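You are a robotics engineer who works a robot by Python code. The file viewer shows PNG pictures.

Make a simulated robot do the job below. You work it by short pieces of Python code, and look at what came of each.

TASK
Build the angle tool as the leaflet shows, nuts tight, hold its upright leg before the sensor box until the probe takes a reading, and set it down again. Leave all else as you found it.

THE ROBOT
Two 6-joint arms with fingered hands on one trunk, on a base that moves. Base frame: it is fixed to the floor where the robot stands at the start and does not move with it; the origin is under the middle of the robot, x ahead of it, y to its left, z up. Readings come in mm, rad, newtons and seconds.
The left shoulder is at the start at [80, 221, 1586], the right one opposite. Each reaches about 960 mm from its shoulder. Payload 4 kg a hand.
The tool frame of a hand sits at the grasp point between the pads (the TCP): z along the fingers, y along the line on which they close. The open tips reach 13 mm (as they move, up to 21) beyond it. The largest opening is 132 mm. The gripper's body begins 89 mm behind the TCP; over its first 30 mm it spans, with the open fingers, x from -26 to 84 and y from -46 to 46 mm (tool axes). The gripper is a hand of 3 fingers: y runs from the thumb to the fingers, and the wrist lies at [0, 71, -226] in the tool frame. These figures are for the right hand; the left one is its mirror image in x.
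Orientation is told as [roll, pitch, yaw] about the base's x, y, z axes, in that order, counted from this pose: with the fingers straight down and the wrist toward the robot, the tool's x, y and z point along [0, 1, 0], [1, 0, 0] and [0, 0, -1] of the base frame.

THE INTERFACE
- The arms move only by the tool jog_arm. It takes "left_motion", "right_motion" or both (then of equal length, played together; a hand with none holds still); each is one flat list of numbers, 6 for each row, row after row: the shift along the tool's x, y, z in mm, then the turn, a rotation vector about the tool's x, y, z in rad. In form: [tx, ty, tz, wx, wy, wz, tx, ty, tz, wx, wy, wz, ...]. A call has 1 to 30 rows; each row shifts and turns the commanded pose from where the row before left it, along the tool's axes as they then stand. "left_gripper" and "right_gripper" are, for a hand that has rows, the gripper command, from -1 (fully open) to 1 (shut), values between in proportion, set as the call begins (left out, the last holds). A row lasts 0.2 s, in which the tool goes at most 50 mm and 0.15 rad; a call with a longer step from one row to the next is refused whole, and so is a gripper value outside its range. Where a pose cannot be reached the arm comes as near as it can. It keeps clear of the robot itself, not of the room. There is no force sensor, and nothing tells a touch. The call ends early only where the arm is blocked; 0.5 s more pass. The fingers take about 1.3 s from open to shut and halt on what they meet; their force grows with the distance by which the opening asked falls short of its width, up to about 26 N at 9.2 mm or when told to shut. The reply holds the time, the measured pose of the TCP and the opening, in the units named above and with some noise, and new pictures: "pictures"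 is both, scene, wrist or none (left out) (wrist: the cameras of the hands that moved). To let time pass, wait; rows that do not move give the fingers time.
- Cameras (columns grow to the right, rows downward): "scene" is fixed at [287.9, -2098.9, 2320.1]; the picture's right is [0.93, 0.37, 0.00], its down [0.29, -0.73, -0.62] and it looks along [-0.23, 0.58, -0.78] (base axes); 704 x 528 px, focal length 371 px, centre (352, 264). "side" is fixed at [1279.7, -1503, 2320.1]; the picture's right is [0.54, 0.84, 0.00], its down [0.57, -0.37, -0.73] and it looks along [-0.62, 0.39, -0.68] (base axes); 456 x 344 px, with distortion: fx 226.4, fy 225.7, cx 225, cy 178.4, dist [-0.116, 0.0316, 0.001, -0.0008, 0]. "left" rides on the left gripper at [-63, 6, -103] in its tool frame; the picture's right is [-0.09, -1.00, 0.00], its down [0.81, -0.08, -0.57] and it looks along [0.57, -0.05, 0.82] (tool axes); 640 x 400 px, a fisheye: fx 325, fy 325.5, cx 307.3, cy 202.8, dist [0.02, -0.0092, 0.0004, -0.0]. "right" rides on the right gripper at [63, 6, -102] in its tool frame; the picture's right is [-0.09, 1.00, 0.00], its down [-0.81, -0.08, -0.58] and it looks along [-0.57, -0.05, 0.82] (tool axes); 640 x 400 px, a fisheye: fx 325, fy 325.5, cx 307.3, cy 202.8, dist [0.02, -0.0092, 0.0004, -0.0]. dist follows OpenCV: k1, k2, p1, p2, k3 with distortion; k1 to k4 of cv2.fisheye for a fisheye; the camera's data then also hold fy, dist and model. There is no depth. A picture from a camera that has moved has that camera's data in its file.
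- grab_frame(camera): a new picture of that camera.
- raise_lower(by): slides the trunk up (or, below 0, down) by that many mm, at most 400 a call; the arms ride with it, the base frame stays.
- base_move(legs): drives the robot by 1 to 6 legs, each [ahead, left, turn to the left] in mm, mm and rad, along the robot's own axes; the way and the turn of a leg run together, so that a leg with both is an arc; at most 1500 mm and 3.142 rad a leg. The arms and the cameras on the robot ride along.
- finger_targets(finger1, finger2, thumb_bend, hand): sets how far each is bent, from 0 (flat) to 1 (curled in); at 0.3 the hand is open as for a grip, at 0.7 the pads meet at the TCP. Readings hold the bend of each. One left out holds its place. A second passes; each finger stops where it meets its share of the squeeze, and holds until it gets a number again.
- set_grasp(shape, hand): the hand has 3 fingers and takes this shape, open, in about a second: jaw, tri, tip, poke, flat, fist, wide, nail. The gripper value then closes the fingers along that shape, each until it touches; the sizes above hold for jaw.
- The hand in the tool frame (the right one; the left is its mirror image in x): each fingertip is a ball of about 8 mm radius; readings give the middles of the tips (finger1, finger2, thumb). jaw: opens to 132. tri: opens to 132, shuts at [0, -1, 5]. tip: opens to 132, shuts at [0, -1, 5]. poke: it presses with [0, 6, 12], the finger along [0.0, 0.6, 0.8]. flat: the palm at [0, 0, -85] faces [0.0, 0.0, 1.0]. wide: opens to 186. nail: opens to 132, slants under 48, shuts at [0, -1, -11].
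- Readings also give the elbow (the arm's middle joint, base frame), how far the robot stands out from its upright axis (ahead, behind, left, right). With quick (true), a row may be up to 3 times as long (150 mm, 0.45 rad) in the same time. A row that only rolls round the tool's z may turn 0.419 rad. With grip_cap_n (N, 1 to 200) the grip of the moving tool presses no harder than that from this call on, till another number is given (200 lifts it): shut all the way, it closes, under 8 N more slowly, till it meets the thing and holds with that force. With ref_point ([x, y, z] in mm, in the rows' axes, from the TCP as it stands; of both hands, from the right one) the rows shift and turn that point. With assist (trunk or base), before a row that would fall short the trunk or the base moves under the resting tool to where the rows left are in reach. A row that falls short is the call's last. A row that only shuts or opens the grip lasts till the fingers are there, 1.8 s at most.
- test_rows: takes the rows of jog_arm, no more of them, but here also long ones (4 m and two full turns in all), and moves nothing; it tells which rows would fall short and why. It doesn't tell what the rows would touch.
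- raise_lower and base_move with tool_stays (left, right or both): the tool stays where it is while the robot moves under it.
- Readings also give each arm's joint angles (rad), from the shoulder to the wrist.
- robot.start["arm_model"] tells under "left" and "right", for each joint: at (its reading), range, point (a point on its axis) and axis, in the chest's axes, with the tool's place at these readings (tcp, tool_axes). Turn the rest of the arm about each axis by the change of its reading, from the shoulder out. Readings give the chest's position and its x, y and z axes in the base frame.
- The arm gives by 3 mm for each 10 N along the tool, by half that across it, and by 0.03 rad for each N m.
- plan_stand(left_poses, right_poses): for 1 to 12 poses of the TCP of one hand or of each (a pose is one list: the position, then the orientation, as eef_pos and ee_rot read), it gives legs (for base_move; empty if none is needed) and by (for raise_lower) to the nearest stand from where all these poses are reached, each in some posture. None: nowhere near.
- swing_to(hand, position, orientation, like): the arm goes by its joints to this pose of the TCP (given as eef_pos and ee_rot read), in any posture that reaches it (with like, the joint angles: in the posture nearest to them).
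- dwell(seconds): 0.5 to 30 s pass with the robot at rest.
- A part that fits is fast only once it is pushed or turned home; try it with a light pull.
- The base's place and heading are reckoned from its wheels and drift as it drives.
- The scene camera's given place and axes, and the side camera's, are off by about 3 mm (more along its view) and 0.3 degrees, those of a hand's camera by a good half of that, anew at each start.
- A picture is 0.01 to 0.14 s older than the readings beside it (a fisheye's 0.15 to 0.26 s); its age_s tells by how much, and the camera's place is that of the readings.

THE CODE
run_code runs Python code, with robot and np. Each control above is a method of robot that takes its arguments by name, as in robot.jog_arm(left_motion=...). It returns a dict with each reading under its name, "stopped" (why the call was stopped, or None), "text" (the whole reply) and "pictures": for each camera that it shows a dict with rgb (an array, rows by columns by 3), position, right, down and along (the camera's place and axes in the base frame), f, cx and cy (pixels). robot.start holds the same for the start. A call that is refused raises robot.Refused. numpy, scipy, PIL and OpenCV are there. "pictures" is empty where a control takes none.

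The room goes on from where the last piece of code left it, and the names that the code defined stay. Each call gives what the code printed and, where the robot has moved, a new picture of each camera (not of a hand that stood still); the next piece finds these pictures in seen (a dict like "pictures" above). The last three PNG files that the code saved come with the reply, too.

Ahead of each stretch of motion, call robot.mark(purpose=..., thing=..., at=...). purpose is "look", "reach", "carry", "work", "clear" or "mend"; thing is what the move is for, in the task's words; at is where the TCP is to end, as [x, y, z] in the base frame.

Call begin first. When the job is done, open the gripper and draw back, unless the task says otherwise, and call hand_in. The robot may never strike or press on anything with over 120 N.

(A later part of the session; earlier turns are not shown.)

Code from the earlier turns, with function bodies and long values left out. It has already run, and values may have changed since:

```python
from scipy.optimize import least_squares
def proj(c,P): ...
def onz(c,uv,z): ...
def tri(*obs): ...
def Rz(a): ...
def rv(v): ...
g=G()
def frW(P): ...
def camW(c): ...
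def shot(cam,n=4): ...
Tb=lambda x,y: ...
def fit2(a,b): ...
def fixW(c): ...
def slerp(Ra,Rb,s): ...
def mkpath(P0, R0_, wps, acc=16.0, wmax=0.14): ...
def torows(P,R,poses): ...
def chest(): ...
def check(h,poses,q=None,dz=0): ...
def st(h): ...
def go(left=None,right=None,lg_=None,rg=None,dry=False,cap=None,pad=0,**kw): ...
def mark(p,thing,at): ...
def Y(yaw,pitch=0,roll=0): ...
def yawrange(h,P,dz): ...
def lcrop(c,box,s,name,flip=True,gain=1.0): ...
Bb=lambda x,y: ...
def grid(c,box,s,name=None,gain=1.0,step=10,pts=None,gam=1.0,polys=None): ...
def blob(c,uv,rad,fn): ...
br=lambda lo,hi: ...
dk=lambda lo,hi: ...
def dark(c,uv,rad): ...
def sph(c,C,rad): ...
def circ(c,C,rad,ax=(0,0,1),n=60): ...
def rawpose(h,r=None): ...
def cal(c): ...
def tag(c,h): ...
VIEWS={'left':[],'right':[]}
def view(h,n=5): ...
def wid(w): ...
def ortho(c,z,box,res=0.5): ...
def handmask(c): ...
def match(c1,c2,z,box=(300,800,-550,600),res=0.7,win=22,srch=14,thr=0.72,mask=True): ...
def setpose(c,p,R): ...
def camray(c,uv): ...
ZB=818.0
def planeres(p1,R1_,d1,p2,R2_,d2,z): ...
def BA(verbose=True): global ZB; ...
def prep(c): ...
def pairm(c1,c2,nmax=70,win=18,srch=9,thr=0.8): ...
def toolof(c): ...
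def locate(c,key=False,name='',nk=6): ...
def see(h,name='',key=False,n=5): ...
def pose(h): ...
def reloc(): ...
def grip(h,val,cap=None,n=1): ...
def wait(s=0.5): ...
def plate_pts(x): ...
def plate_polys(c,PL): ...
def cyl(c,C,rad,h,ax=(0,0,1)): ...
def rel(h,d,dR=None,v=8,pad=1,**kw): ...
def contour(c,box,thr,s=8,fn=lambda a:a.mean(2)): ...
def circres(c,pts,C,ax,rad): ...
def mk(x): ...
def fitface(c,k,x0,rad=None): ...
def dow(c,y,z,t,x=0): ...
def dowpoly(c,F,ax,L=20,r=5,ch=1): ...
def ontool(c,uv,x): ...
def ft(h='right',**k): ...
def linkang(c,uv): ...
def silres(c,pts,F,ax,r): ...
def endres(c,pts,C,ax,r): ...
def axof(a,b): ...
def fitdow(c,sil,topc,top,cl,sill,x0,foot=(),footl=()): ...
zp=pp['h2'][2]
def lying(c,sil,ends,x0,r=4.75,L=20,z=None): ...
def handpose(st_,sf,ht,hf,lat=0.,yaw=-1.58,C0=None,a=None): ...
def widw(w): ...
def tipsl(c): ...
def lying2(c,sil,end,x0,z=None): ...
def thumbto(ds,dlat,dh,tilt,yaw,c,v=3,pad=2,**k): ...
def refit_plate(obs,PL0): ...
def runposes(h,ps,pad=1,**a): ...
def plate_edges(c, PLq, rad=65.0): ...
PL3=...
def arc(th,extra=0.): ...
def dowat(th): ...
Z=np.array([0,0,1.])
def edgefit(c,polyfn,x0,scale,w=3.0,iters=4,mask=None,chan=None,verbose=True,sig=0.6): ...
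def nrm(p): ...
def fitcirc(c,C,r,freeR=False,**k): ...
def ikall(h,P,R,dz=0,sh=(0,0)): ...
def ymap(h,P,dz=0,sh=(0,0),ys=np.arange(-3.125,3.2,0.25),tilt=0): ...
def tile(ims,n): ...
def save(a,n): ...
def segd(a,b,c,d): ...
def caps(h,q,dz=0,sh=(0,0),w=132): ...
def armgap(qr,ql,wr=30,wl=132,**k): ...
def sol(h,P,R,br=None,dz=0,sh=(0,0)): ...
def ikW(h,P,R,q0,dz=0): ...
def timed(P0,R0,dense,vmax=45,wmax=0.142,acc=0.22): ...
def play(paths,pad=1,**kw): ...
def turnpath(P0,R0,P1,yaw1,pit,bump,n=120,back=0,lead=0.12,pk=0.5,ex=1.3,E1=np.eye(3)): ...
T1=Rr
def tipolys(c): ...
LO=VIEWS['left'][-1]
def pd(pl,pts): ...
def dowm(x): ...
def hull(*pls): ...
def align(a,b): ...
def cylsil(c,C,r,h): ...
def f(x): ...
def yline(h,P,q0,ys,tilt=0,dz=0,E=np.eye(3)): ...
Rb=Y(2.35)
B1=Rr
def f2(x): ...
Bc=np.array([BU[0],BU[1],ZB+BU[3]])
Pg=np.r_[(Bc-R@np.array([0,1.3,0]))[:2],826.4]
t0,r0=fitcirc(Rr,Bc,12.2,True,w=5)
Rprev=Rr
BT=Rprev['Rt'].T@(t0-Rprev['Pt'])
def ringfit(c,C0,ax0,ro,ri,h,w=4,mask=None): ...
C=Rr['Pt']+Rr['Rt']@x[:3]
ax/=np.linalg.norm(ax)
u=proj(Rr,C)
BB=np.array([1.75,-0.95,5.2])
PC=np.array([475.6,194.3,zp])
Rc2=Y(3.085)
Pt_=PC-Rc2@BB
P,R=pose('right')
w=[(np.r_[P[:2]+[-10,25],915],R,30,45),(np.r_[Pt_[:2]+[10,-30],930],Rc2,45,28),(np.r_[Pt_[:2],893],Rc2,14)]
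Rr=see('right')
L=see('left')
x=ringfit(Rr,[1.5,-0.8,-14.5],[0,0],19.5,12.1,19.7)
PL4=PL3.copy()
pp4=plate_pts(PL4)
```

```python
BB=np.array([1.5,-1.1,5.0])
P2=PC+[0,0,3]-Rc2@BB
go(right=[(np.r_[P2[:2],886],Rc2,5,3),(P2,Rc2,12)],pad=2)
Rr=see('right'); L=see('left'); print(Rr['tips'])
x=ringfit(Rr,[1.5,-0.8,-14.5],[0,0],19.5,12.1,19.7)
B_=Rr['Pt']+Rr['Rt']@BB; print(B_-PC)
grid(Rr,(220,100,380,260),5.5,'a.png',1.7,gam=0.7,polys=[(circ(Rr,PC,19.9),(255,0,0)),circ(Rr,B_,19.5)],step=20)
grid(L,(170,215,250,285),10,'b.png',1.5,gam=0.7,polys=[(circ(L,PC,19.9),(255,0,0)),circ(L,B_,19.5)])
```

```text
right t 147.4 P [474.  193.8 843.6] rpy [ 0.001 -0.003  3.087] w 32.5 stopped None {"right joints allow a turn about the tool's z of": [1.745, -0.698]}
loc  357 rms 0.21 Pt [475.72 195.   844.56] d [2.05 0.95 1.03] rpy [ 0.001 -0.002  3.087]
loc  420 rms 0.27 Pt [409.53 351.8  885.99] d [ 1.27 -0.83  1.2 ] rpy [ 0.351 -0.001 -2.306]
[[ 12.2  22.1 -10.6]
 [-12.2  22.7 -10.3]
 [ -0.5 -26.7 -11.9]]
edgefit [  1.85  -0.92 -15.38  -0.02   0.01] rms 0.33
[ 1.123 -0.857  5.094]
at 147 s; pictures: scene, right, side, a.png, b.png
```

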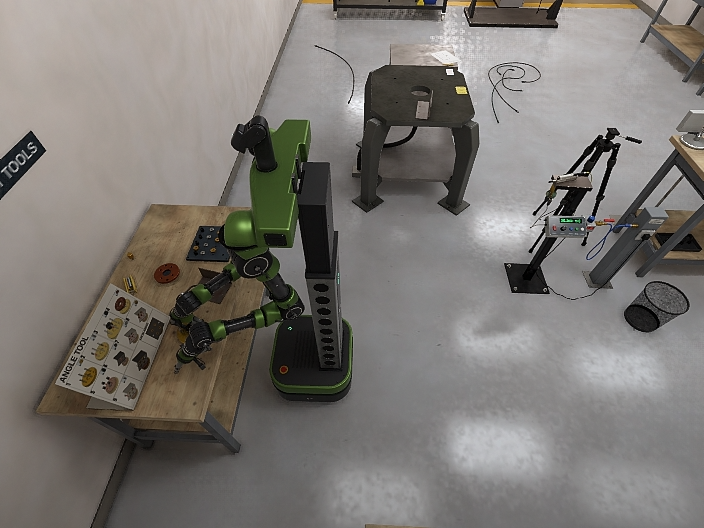

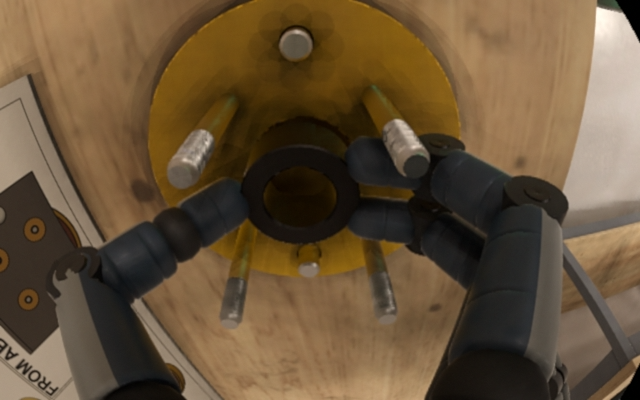

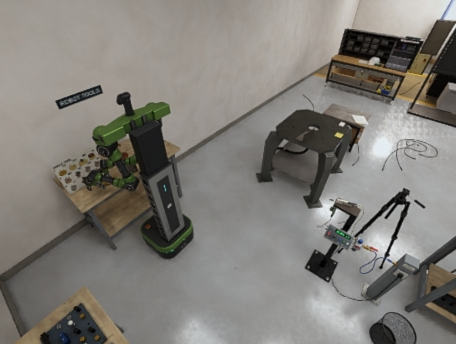

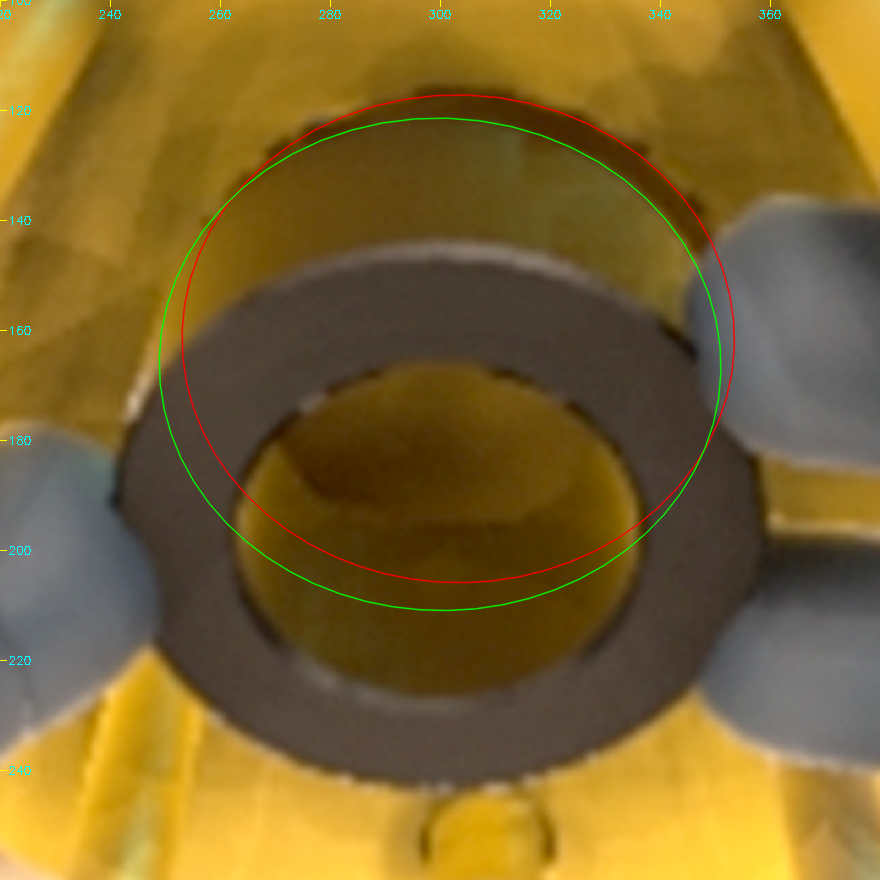

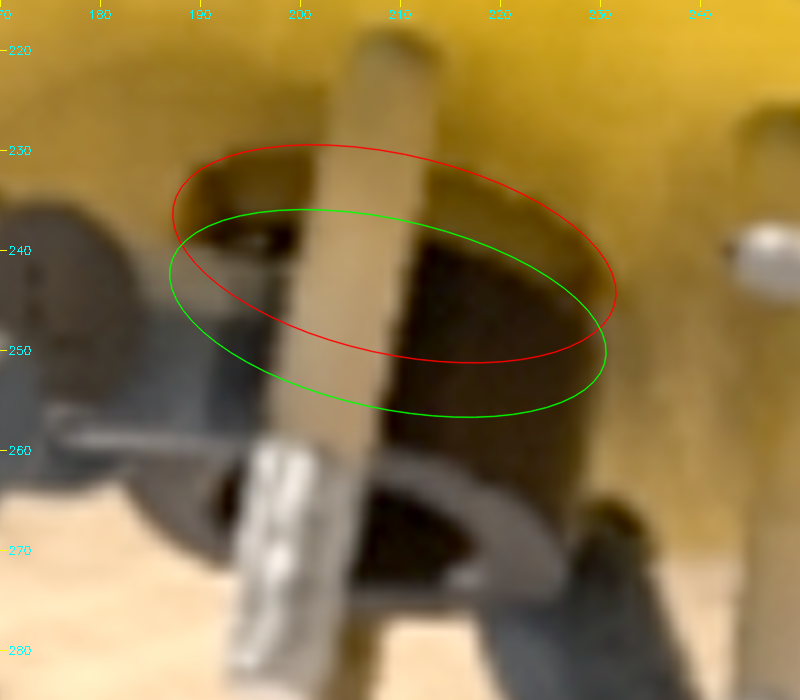

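```python
rel('right',[-0.8,0.9,-4.6],v=2,pad=2)
Rr=see('right'); L=see('left'); print(Rr['tips'])
B_=Rr['Pt']+Rr['Rt']@BB; print(B_-PC)
a=grid(Rr,(235,105,365,200),7,None,1.9,gam=0.7,polys=[(circ(Rr,PC,19.9),(255,0,0)),circ(Rr,B_,19.5)],step=20)
b=grid(Rr,(235,105,365,200),7,None,1.9,gam=0.7,step=20)
save(tile([a,b],1),'a.png')
grid(L,(170,215,250,285),10,'b.png',1.5,gam=0.7,polys=[(circ(L,PC,19.9),(255,0,0)),circ(L,B_,19.5)])
```

```text
right t 148.5 P [473.3 195.8 839.6] rpy [-0.    -0.003  3.087] w 32.5 stopped None {"right joints allow a turn about the tool's z of": [1.745, -0.698]}
loc  359 rms 0.24 Pt [474.03 195.79 838.99] d [ 1.43 -1.02 -1.22] rpy [ 0.001 -0.001  3.088]
loc  420 rms 0.26 Pt [409.44 351.78 886.01] d [ 1.31 -0.77  1.22] rpy [ 0.352 -0.001 -2.306]
[[ 12.2  22.1 -10.6]
 [-12.2  22.7 -10.3]
 [ -0.5 -26.7 -11.9]]
[-0.553 -0.074 -0.475]
at 149 s; pictures: scene, right, side, a.png, b.png
```

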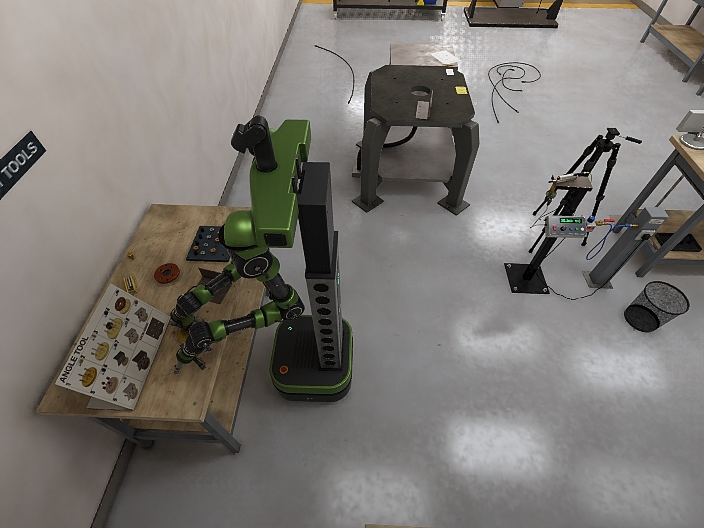

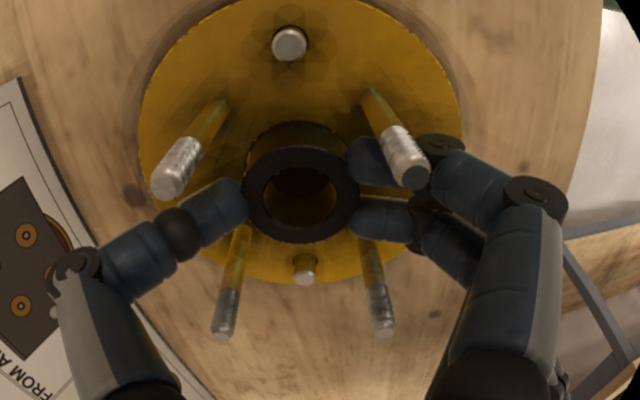

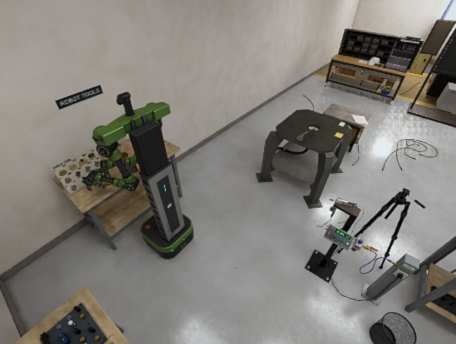

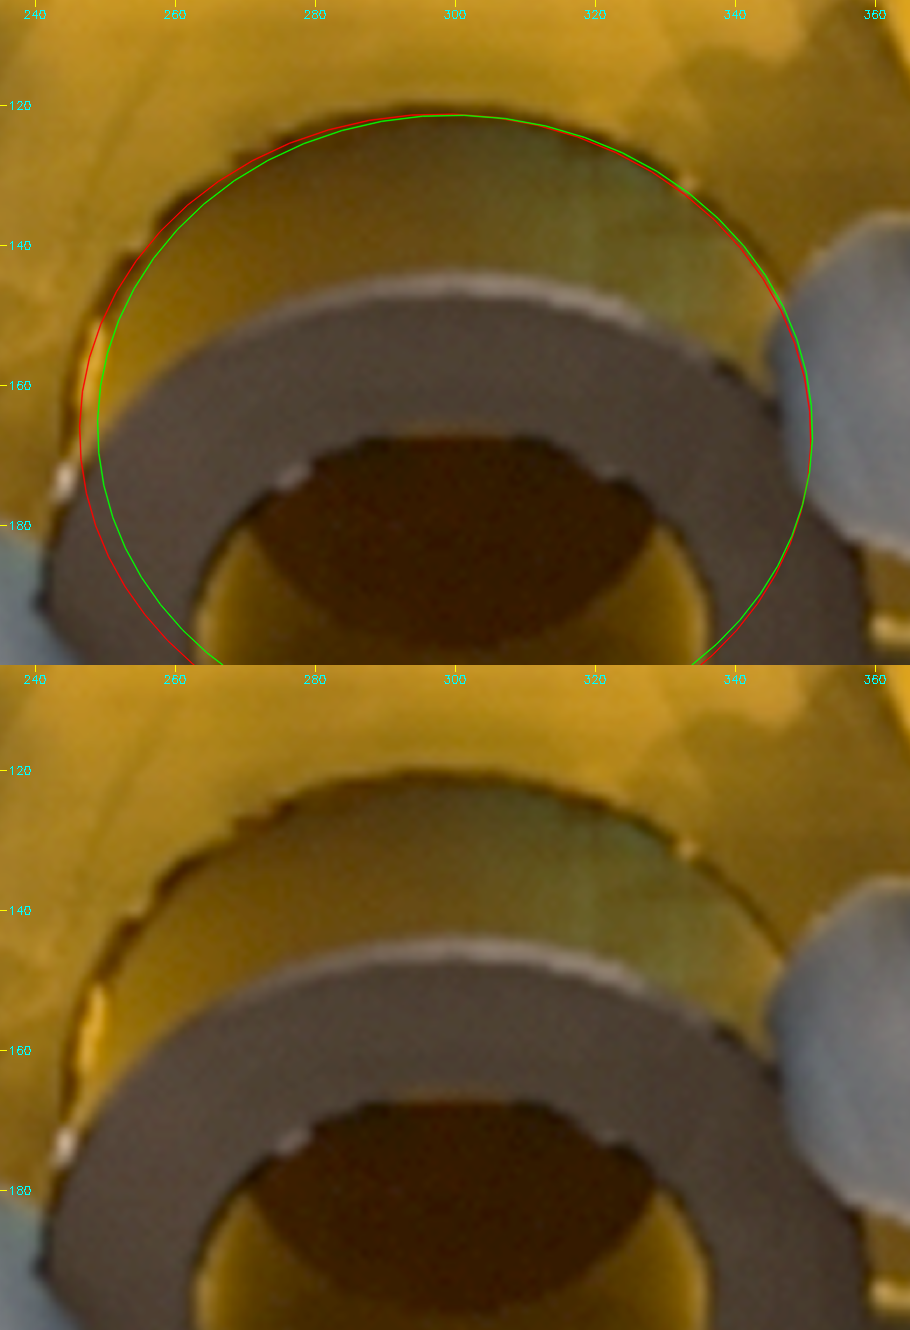

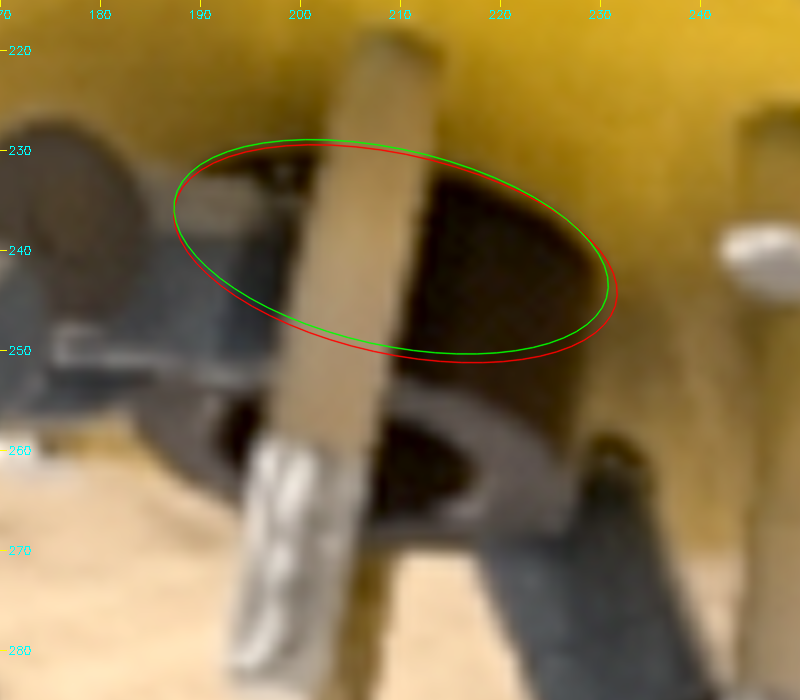

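```python
rel('right',[0.6,0,-4.8],v=2,pad=2)
Rr=see('right'); L=see('left'); print(Rr['tips'])
B_=Rr['Pt']+Rr['Rt']@BB; print(B_-PC)
x=ringfit(Rr,[1.5,-0.8,-14.5],[0,0],19.5,12.1,19.7)
a=grid(Rr,(225,105,375,255),6,'a.png',1.9,gam=0.7,polys=[(circ(Rr,PC,19.9),(255,0,0)),circ(Rr,B_+19.7*Z,19.5)],step=20)
grid(L,(170,215,250,285),10,'b.png',1.5,gam=0.7,polys=[(circ(L,PC,19.9),(255,0,0)),circ(L,B_+19.7*Z,19.5)])
```

```text
right t 149.6 P [472.6 195.4 834.8] rpy [ 0.    -0.002  3.087] w 32.5 stopped None {"right joints allow a turn about the tool's z of": [1.571, -0.698]}
loc  325 rms 0.24 Pt [473.93 195.29 834.58] d [ 1.47 -0.67 -0.59] rpy [ 0.001 -0.001  3.087]
loc  420 rms 0.27 Pt [409.49 351.8  885.97] d [ 1.24 -0.83  1.18] rpy [ 0.352 -0.001 -2.306]
[[ 12.2  22.1 -10.6]
 [-12.2  22.7 -10.3]
 [ -0.5 -26.7 -11.9]]
[-0.658 -0.568 -4.883]
edgefit [  0.54  -1.08 -13.19   0.04   0.03] rms 0.41
at 150 s; pictures: scene, right, side, a.png, b.png
```

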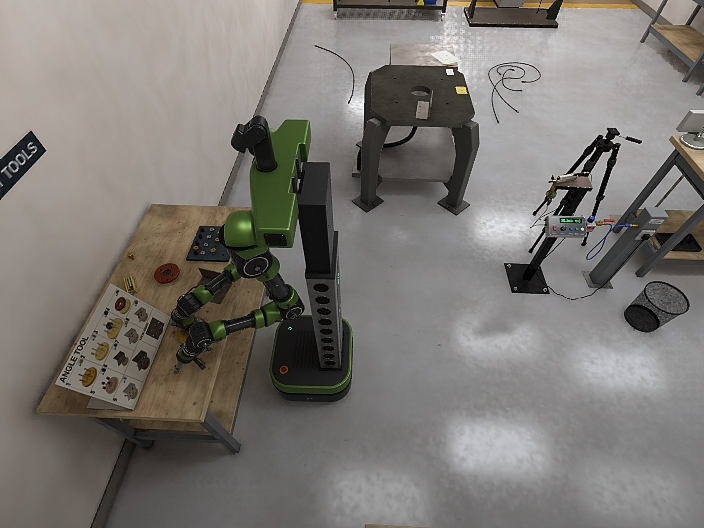

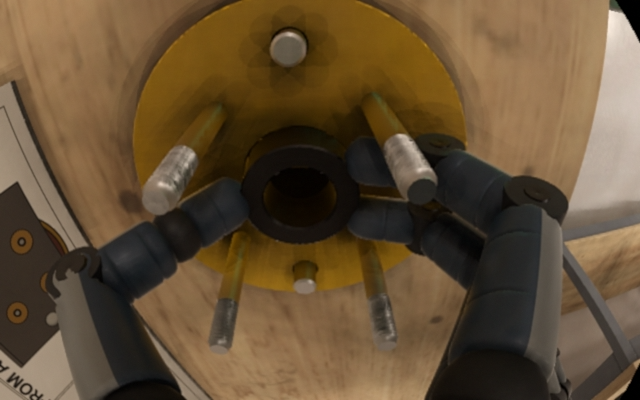

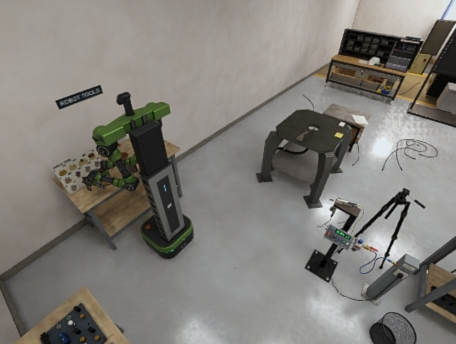

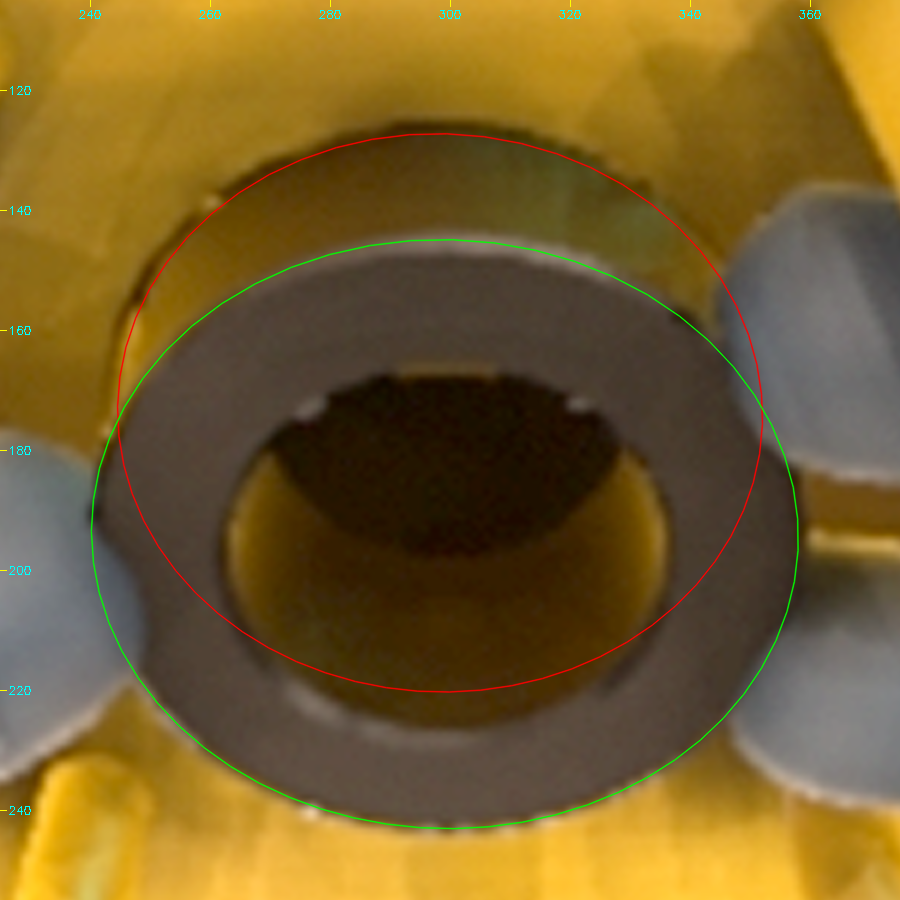

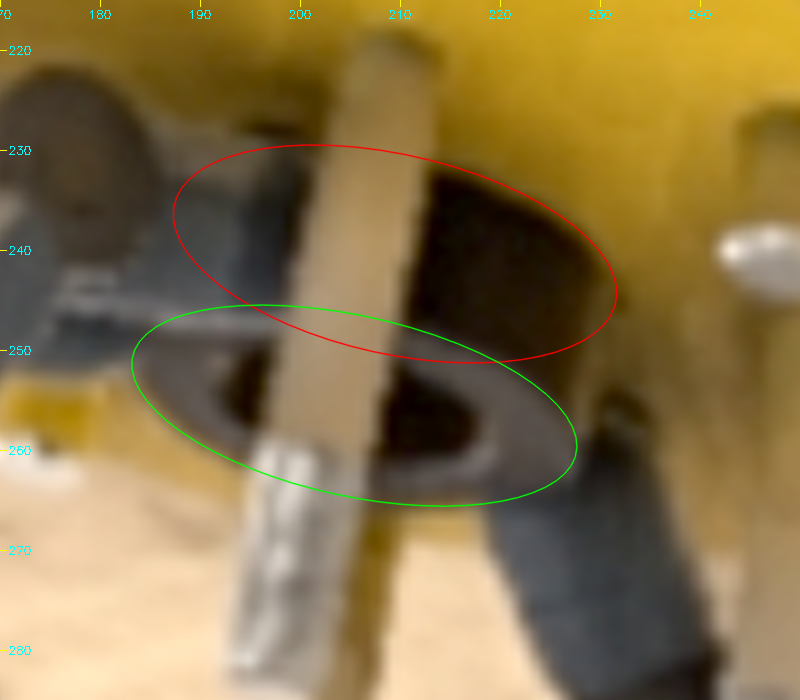

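```python
P,R=pose('right')
mark('clear','black ring',P+[0,0,20])
g.r=robot.jog_arm(right_motion=[0,0,-0.5,0,0,0, 0,0,-1.5,0,0,0, 0,0,-3,0,0,0, 0,0,-6,0,0,0,0,0,-7,0,0,0,0,0,-3,0,0,0,0,0,0,0,0,0],right_gripper=wid(46),grip_cap_n=15); st('right')
Rr=see('right'); L=see('left'); print(Rr['tips'])
x=ringfit(Rr,Rr['Rt'].T@(PC+13.7*Z-Rr['Pt']),[0,0],19.5,12.1,13.7); print(Rr['Pt']+Rr['Rt']@x[:3]-PC)
a=grid(Rr,(225,85,375,235),6,'a.png',1.9,gam=0.7,polys=[(circ(Rr,PC,19.9),(255,0,0)),circ(Rr,PC+13.7*Z,19.5)],step=20)
grid(L,(170,215,250,285),10,'b.png',1.5,gam=0.7,polys=[(circ(L,PC,19.9),(255,0,0)),circ(L,PC+13.7*Z,19.5)])
```

```text
right t 152.3 P [474.3 195.6 854.7] rpy [-0.001 -0.003  3.088] w 45.6 stopped None {"right joints allow a turn about the tool's z of": [2.618, -0.698]}
loc  391 rms 0.23 Pt [475.27 196.31 854.81] d [ 1.41  0.6  -0.42] rpy [ 0.    -0.002  3.087]
loc  418 rms 0.27 Pt [409.43 351.75 886.06] d [ 1.28 -0.9   1.28] rpy [ 0.351 -0.001 -2.306]
[[ 11.7  30.9  -9.8]
 [-12.5  31.8  -8.8]
 [  0.3 -31.9 -11.8]]
edgefit [ 2.8  -0.63  8.32 -0.01 -0.01] rms 0.28
[ 0.137 -0.827 12.027]
at 152 s; pictures: scene, right, side, a.png, b.png
```

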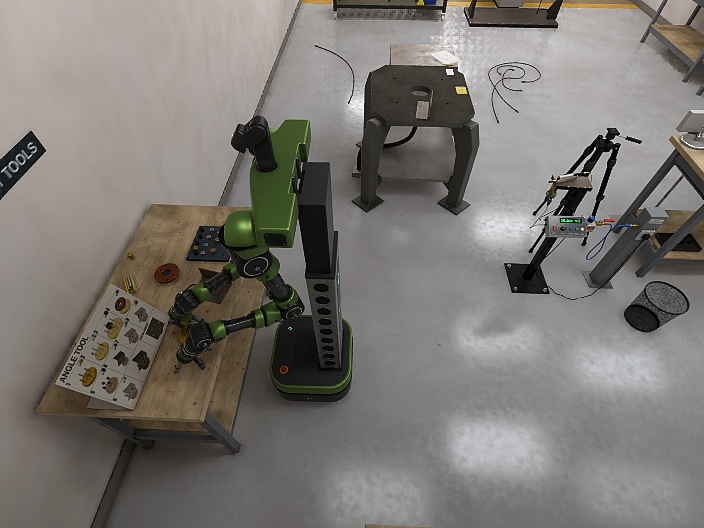

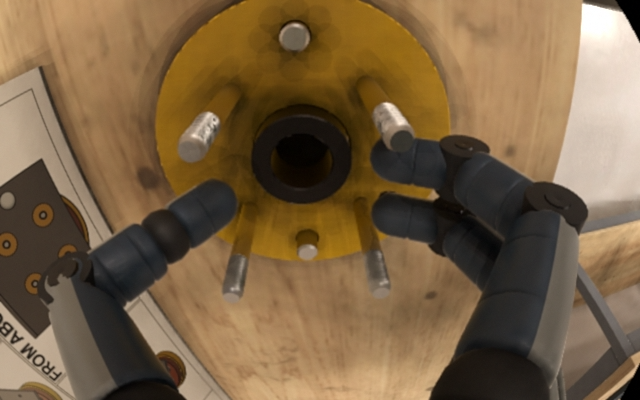

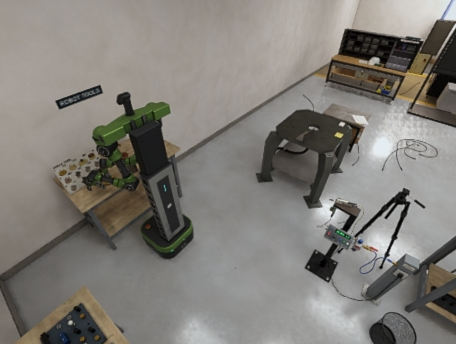

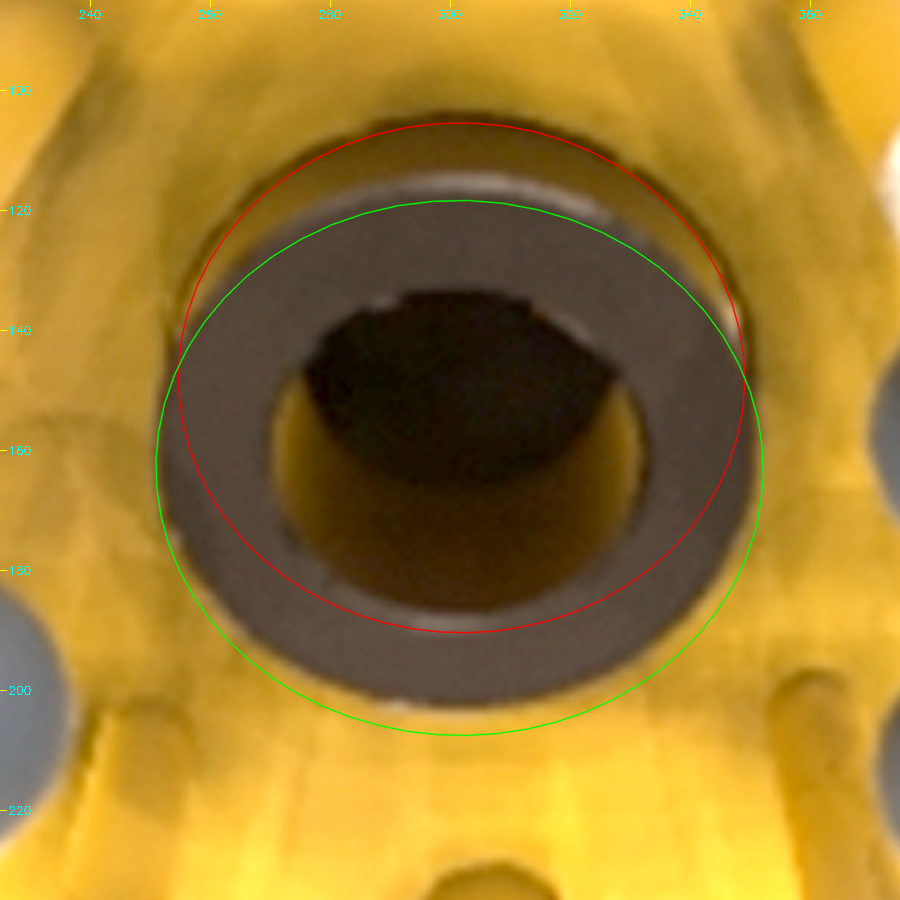

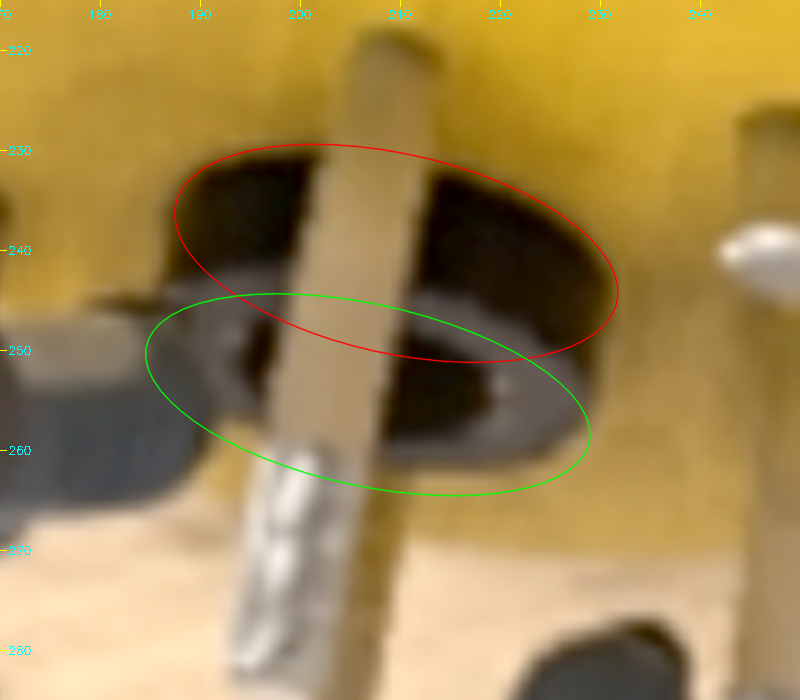

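```python
Rpl=Rr
VR=VIEWS['right']
cB=[c for c in VR if c.get('t') and 140<c['t']<141][0]
ims=[grid(T1,(375,305,465,395),6.5,None,1.6,gam=0.8),grid(cB,(545,290,635,380),6.5,None,2.2,gam=0.8),grid(LO,(160,300,250,360),6.5,None,1.4,gam=0.9),grid(B1,(545,280,635,370),6.5,None,2.2,gam=0.8)]
save(tile(ims,2),'a.png')
for i,c in enumerate(VIEWS['left'][:5]):
    u=proj(c,[682,-101,845]); print(i,u.round())
```

```text
0 [-20. 132.]
1 [ 42. 132.]
2 [252. 375.]
3 [246. 430.]
4 [252. 373.]
at 152 s; pictures: a.png
```

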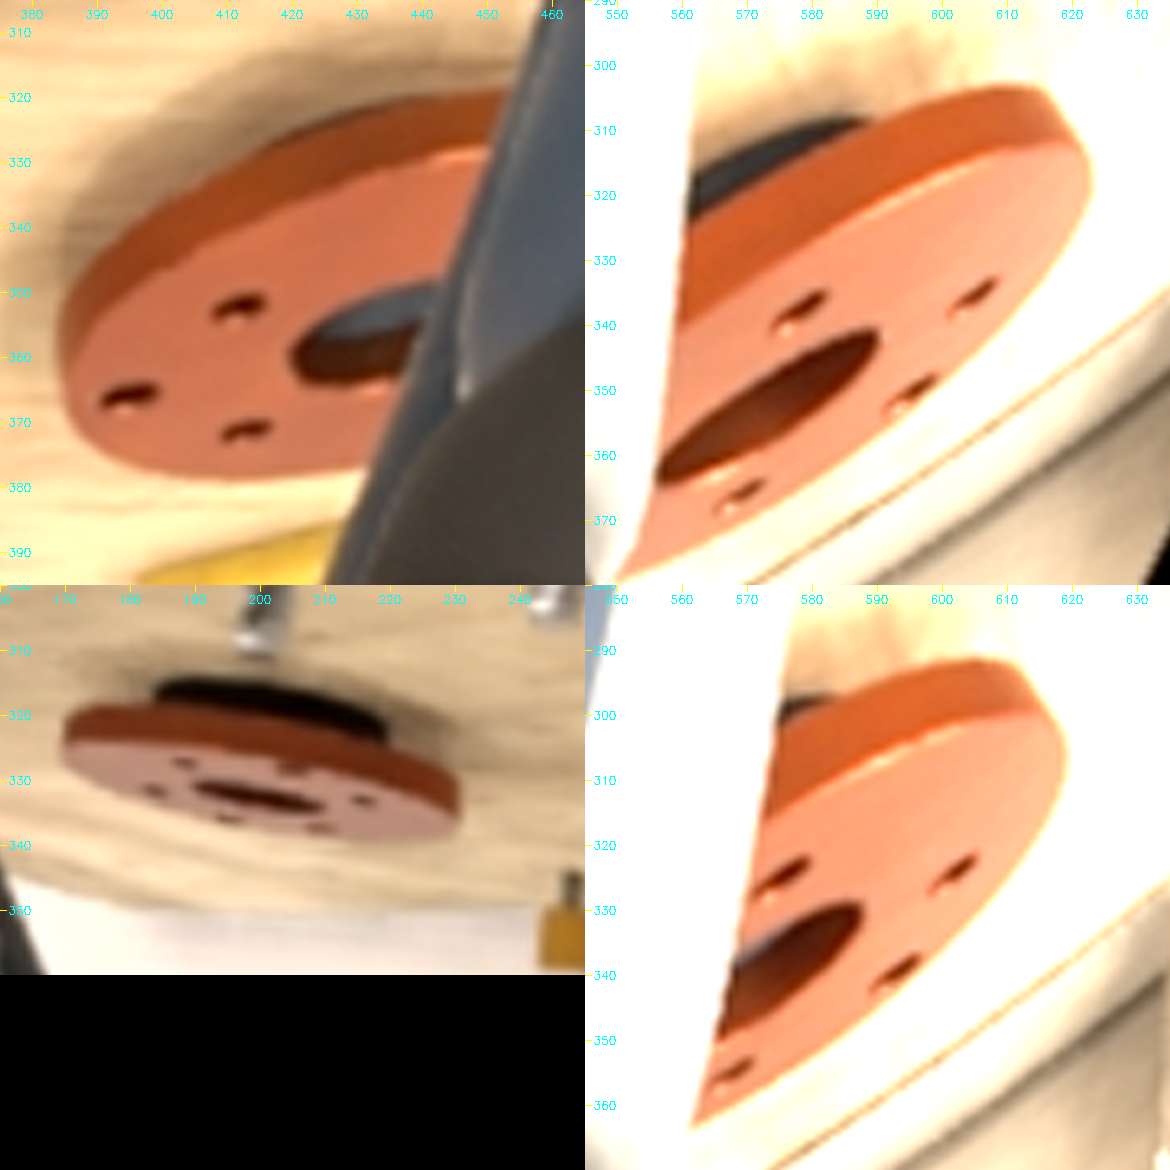

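```python
def disc_pts(C,R): # top centre C, axes R
    a,b,rh=25.9,27.93,47.8
    return {k:C+R@np.array(v,float) for k,v in dict(sa=(-a,b,0),sb=(a,b,0),sc=(a,-b,0),sd=(-a,-b,0),h1=(0,rh,0),h2=(0,-rh,0),c=(0,0,0)).items()}
C0,_=tri((LO,(200,332.7)),(cB,(573.3,352.6))); print(C0,_)
holes=[(T1,(411.8,352.5)),(T1,(395,366.2)),(T1,(413,371.5)),(cB,(578.2,338.2)),(cB,(604.8,336)),(cB,(595.2,350.6)),(cB,(568.8,366.4)),(LO,(188.5,327.5)),(LO,(205,328.3)),(LO,(216,333.3)),(LO,(183.6,331.7)),(LO,(195.3,336.2)),(LO,(209.3,337.3))]
best=None
for th in np.arange(-1.5,1.6,0.25):
    def f(x):
        p=disc_pts(x[:3],Rz(x[3])); Pn=np.array([p[k] for k in p if k!='c']); out=[]
        for c,uv in holes:
            d=proj(c,Pn)-uv; out.append(d[np.argmin(np.linalg.norm(d,axis=1))])
        return np.concatenate(out)
    s=least_squares(f,np.r_[C0,th])
    if best is None or s.cost<best.cost: best=s
print(best.x,best.cost,best.fun.round(1))
DC=best.x[:3]; Dth=best.x[3]
rim=[(T1,[(386.5,367),(395,376),(410,379),(425,378),(400,342.5),(420,333.5),(440,328.3)]),(cB,[(623.3,318),(615,340),(590,360),(575,329.5),(600,315)]),(LO,[(170,324),(230.7,335),(215,339.5)])]
low=[(T1,[(390,342),(400,333),(430,321),(450,318.8)]),(cB,[(570,319),(590,308),(608,303)]),(LO,[(175,318),(226,326.5)])]
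s=least_squares(lambda x:np.concatenate([pd(circ(c,DC,x[0]),p) for c,p in rim]+[pd(circ(c,DC-[0,0,x[1]],x[0]),p) for c,p in low]),[60,11],diff_step=1e-4); print(s.x,s.fun.round(1))
DR,DT=s.x
def disc_polys(c,C,R,r=None):
    p=disc_pts(C,R); ax=R[:,2]
    return [circ(c,C,r or DR,ax),circ(c,C,20,ax)]+[circ(c,p[k],5.5 if k[0]=='h' else 4.9,ax) for k in p if k!='c']
ims=[grid(c,b,6.5,None,1.6,gam=0.8,polys=disc_polys(c,DC,Rz(Dth))+[circ(c,DC-[0,0,DT],DR)]) for c,b in ((T1,(375,305,465,395)),(cB,(545,290,635,380)),(LO,(160,300,250,360)))]
save(tile(ims,3),'a.png')
```

```text
[ 688.376 -113.789  848.6  ] [0.0, 0.0]
[ 688.413 -113.694  849.283    0.411] 2.936223699111608 [-0.2  0.1 -0.2  0.1 -0.4 -0.   0.3 -0.7  0.2 -0.5  0.1 -0.3  0.5 -0.5  0.8  0.5  0.4  1.1  0.6  0.5  0.9  0.5 -0.   0.   0.4  0.3]
[61.236 11.539] [-3.7 -2.1 -1.1 -0.9  2.9  2.4  1.5 -1.8  3.2  1.7  0.7  1.4  1.   0.8 -0.5  0.5  1.9  1.1 -0.8 -0.5 -0.4 -1.8  0.3  0.6]
at 152 s; pictures: a.png
```

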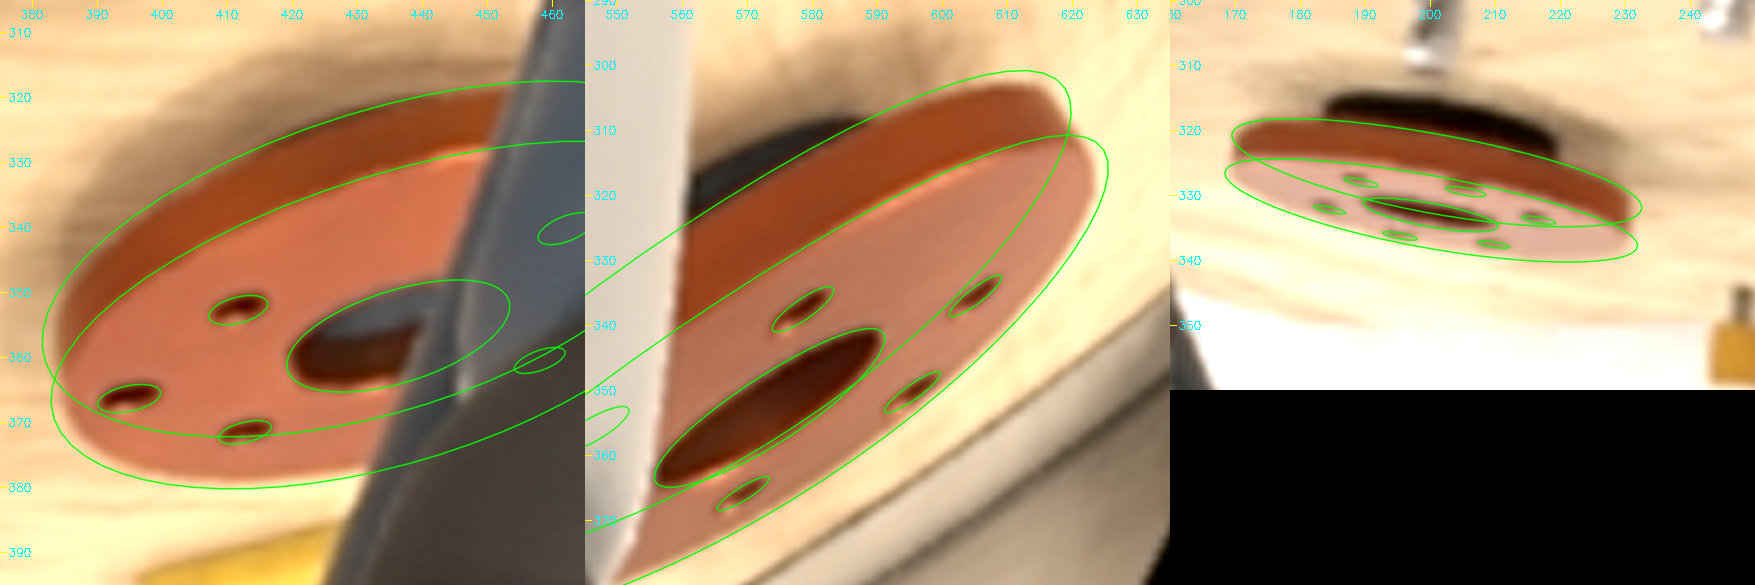

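```python
DR=58.3
print(onz(T1,(412,392),835),onz(T1,(400,397),835))
Rk=Y(2.93); Pk=np.r_[(DC-Rk@np.array([0,0.3,0]))[:2],878.]
P,R=pose('right')
w=[(np.r_[P[:2],925],R,22,25),(np.array([530,-30,935.]),Y(3.0),45,80),(Pk+[0,0,35],Rk,35,20),(Pk,Rk,15)]
go(right=w,dry=True)
mark('reach','red disc',Pk-[0,0,28])
go(right=w,rg=-1,cap=200,pad=0)
g.r=robot.set_grasp(shape='jaw',hand='right')
Rr=see('right','K1',key=True); print(Rr['tips'])
grid(Rr,(150,20,480,280),3.6,'a.png',1.4,gam=0.8,polys=disc_polys(Rr,DC,Rz(Dth)),step=20)
```

```text
[827.547 -83.947 835.   ] [846.009 -96.327 835.   ]
right 16 {'margin': np.float64(0.33), 'err': np.float64(0.0), 'dq': np.float64(0.12), 'q': array([-0.23,  0.5 ,  0.  ,  1.2 , -0.31, -1.07, -2.65])}
right t 156.1 P [ 688.7 -115.8  880.1] rpy [-0.003 -0.     2.931] w 131.9 stopped None {"right joints allow a turn about the tool's z of": [1.571, -0.175]}
loc K1 253 rms 0.25 Pt [ 688.12 -115.01  878.2 ] d [ 0.04 -0.32 -0.84] rpy [-0.002  0.002  2.93 ]
[[ 10.9  74.6   4.7]
 [-12.4  73.6   4.9]
 [ -0.5 -75.1   4. ]]
at 157 s; pictures: scene, right, side, a.png
```

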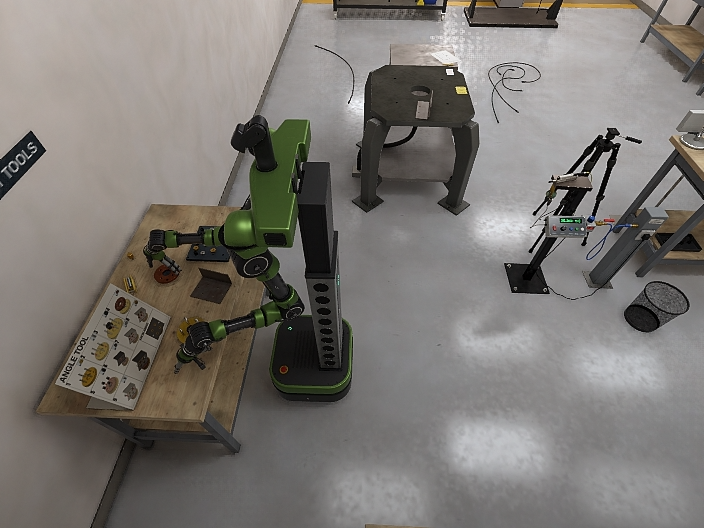

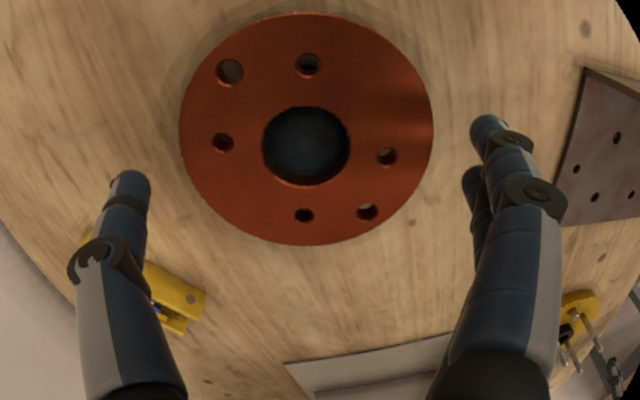

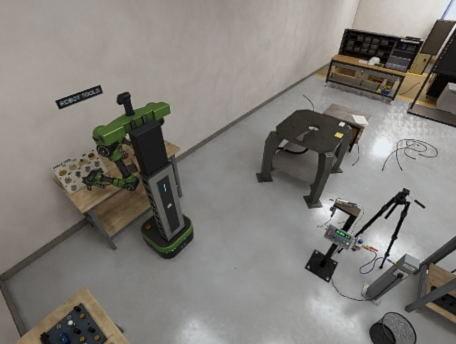

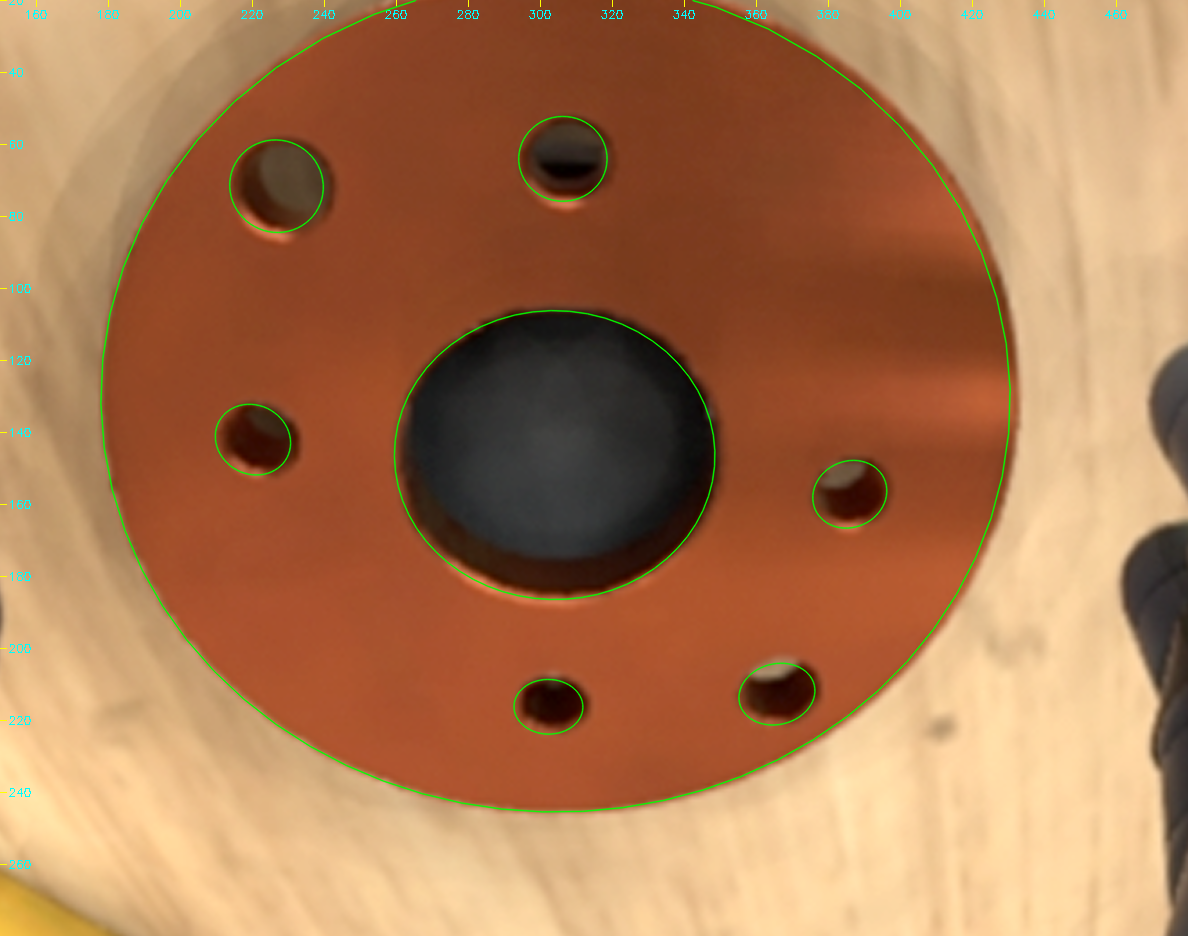

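```python
def discfit(c,C,R,w=4,free=(0,1,2,3,4,5),radii=(58.5,20.4,5.9,5.0),skip=(),mask=None):
    free=list(free)
    def mk(x):
        v=np.zeros(6); v[free]=x; return C+v[:3],rv(v[3:])@R
    def pf(x):
        C_,R_=mk(x); p=disc_pts(C_,R_); ax=R_[:,2]
        pl=[circ(c,C_,radii[0],ax,120),circ(c,C_,radii[1],ax,60)]+[circ(c,p[k],radii[2] if k[0]=='h' else radii[3],ax,30) for k in p if k!='c' and k not in skip]
        return np.vstack(pl),np.vstack([nrm(q) for q in pl])
    def m(q): return ((q[:,1]>2)&(q[:,1]<397)&(q[:,0]>2))*(mask(q) if mask else 1)
    x=edgefit(c,pf,np.zeros(len(free)),np.array([1,1,1,.02,.02,.02])[free],w=w,mask=m); return mk(x)
K1=Rr
Cd,Rd_=discfit(K1,DC,Rz(Dth),free=(0,1,2,5)); print(Cd,np.arctan2(Rd_[1,0],Rd_[0,0]))
P,R=pose('right')
Pg=np.r_[(Cd-Rk@np.array([0,0.3,0]))[:2],849.3]
go(right=[(Pg+[0,0,14],Rk,10,5),(Pg,Rk,8)],pad=1)
grip('right',1,cap=24,n=1); wait(0.5)
Rr=see('right'); print(Rr['tips'])
Cd2,Rd2=discfit(Rr,Cd,Rd_); print(Cd2, Rr['Rt'].T@(Cd2-Rr['Pt']))
grid(Rr,(110,20,510,310),3,'a.png',1.4,gam=0.8,polys=disc_polys(Rr,Cd2,Rd2)+tipolys(Rr),step=20)
```

```text
edgefit [-0.88 -0.16  0.27 -0.  ] rms 0.45
[ 687.532 -113.859  849.553] 0.4098994175475587
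right t 158.4 P [ 687.8 -114.2  850.7] rpy [-0.003  0.001  2.93 ] w 131.9 stopped None {"right joints allow a turn about the tool's z of": [1.396, -0.175]}
right t 160.5 P [ 686.3 -112.9  850.4] rpy [-0.002  0.002  2.931] w 115.5 stopped None {"right joints allow a turn about the tool's z of": [1.396, -0.175]}
[[12.4, 62.3, 5.8], [-11.9, 63.1, 6.2], [0.4, -66.8, 5.0]] [0.37, 0.36, 0.34]
loc  212 rms 0.25 Pt [ 685.53 -112.86  849.61] d [-0.48 -0.59 -1.36] rpy [-0.001  0.002  2.93 ]
[[ 12.4  62.3   5.8]
 [-11.9  63.1   6.2]
 [  0.4 -66.8   5. ]]
edgefit [-1.13  1.41 -0.62  0.01 -0.   -0.  ] rms 0.5
[ 686.404 -112.449  848.931] [-0.587 -0.772  0.68 ]
at 161 s; pictures: scene, right, side, a.png
```

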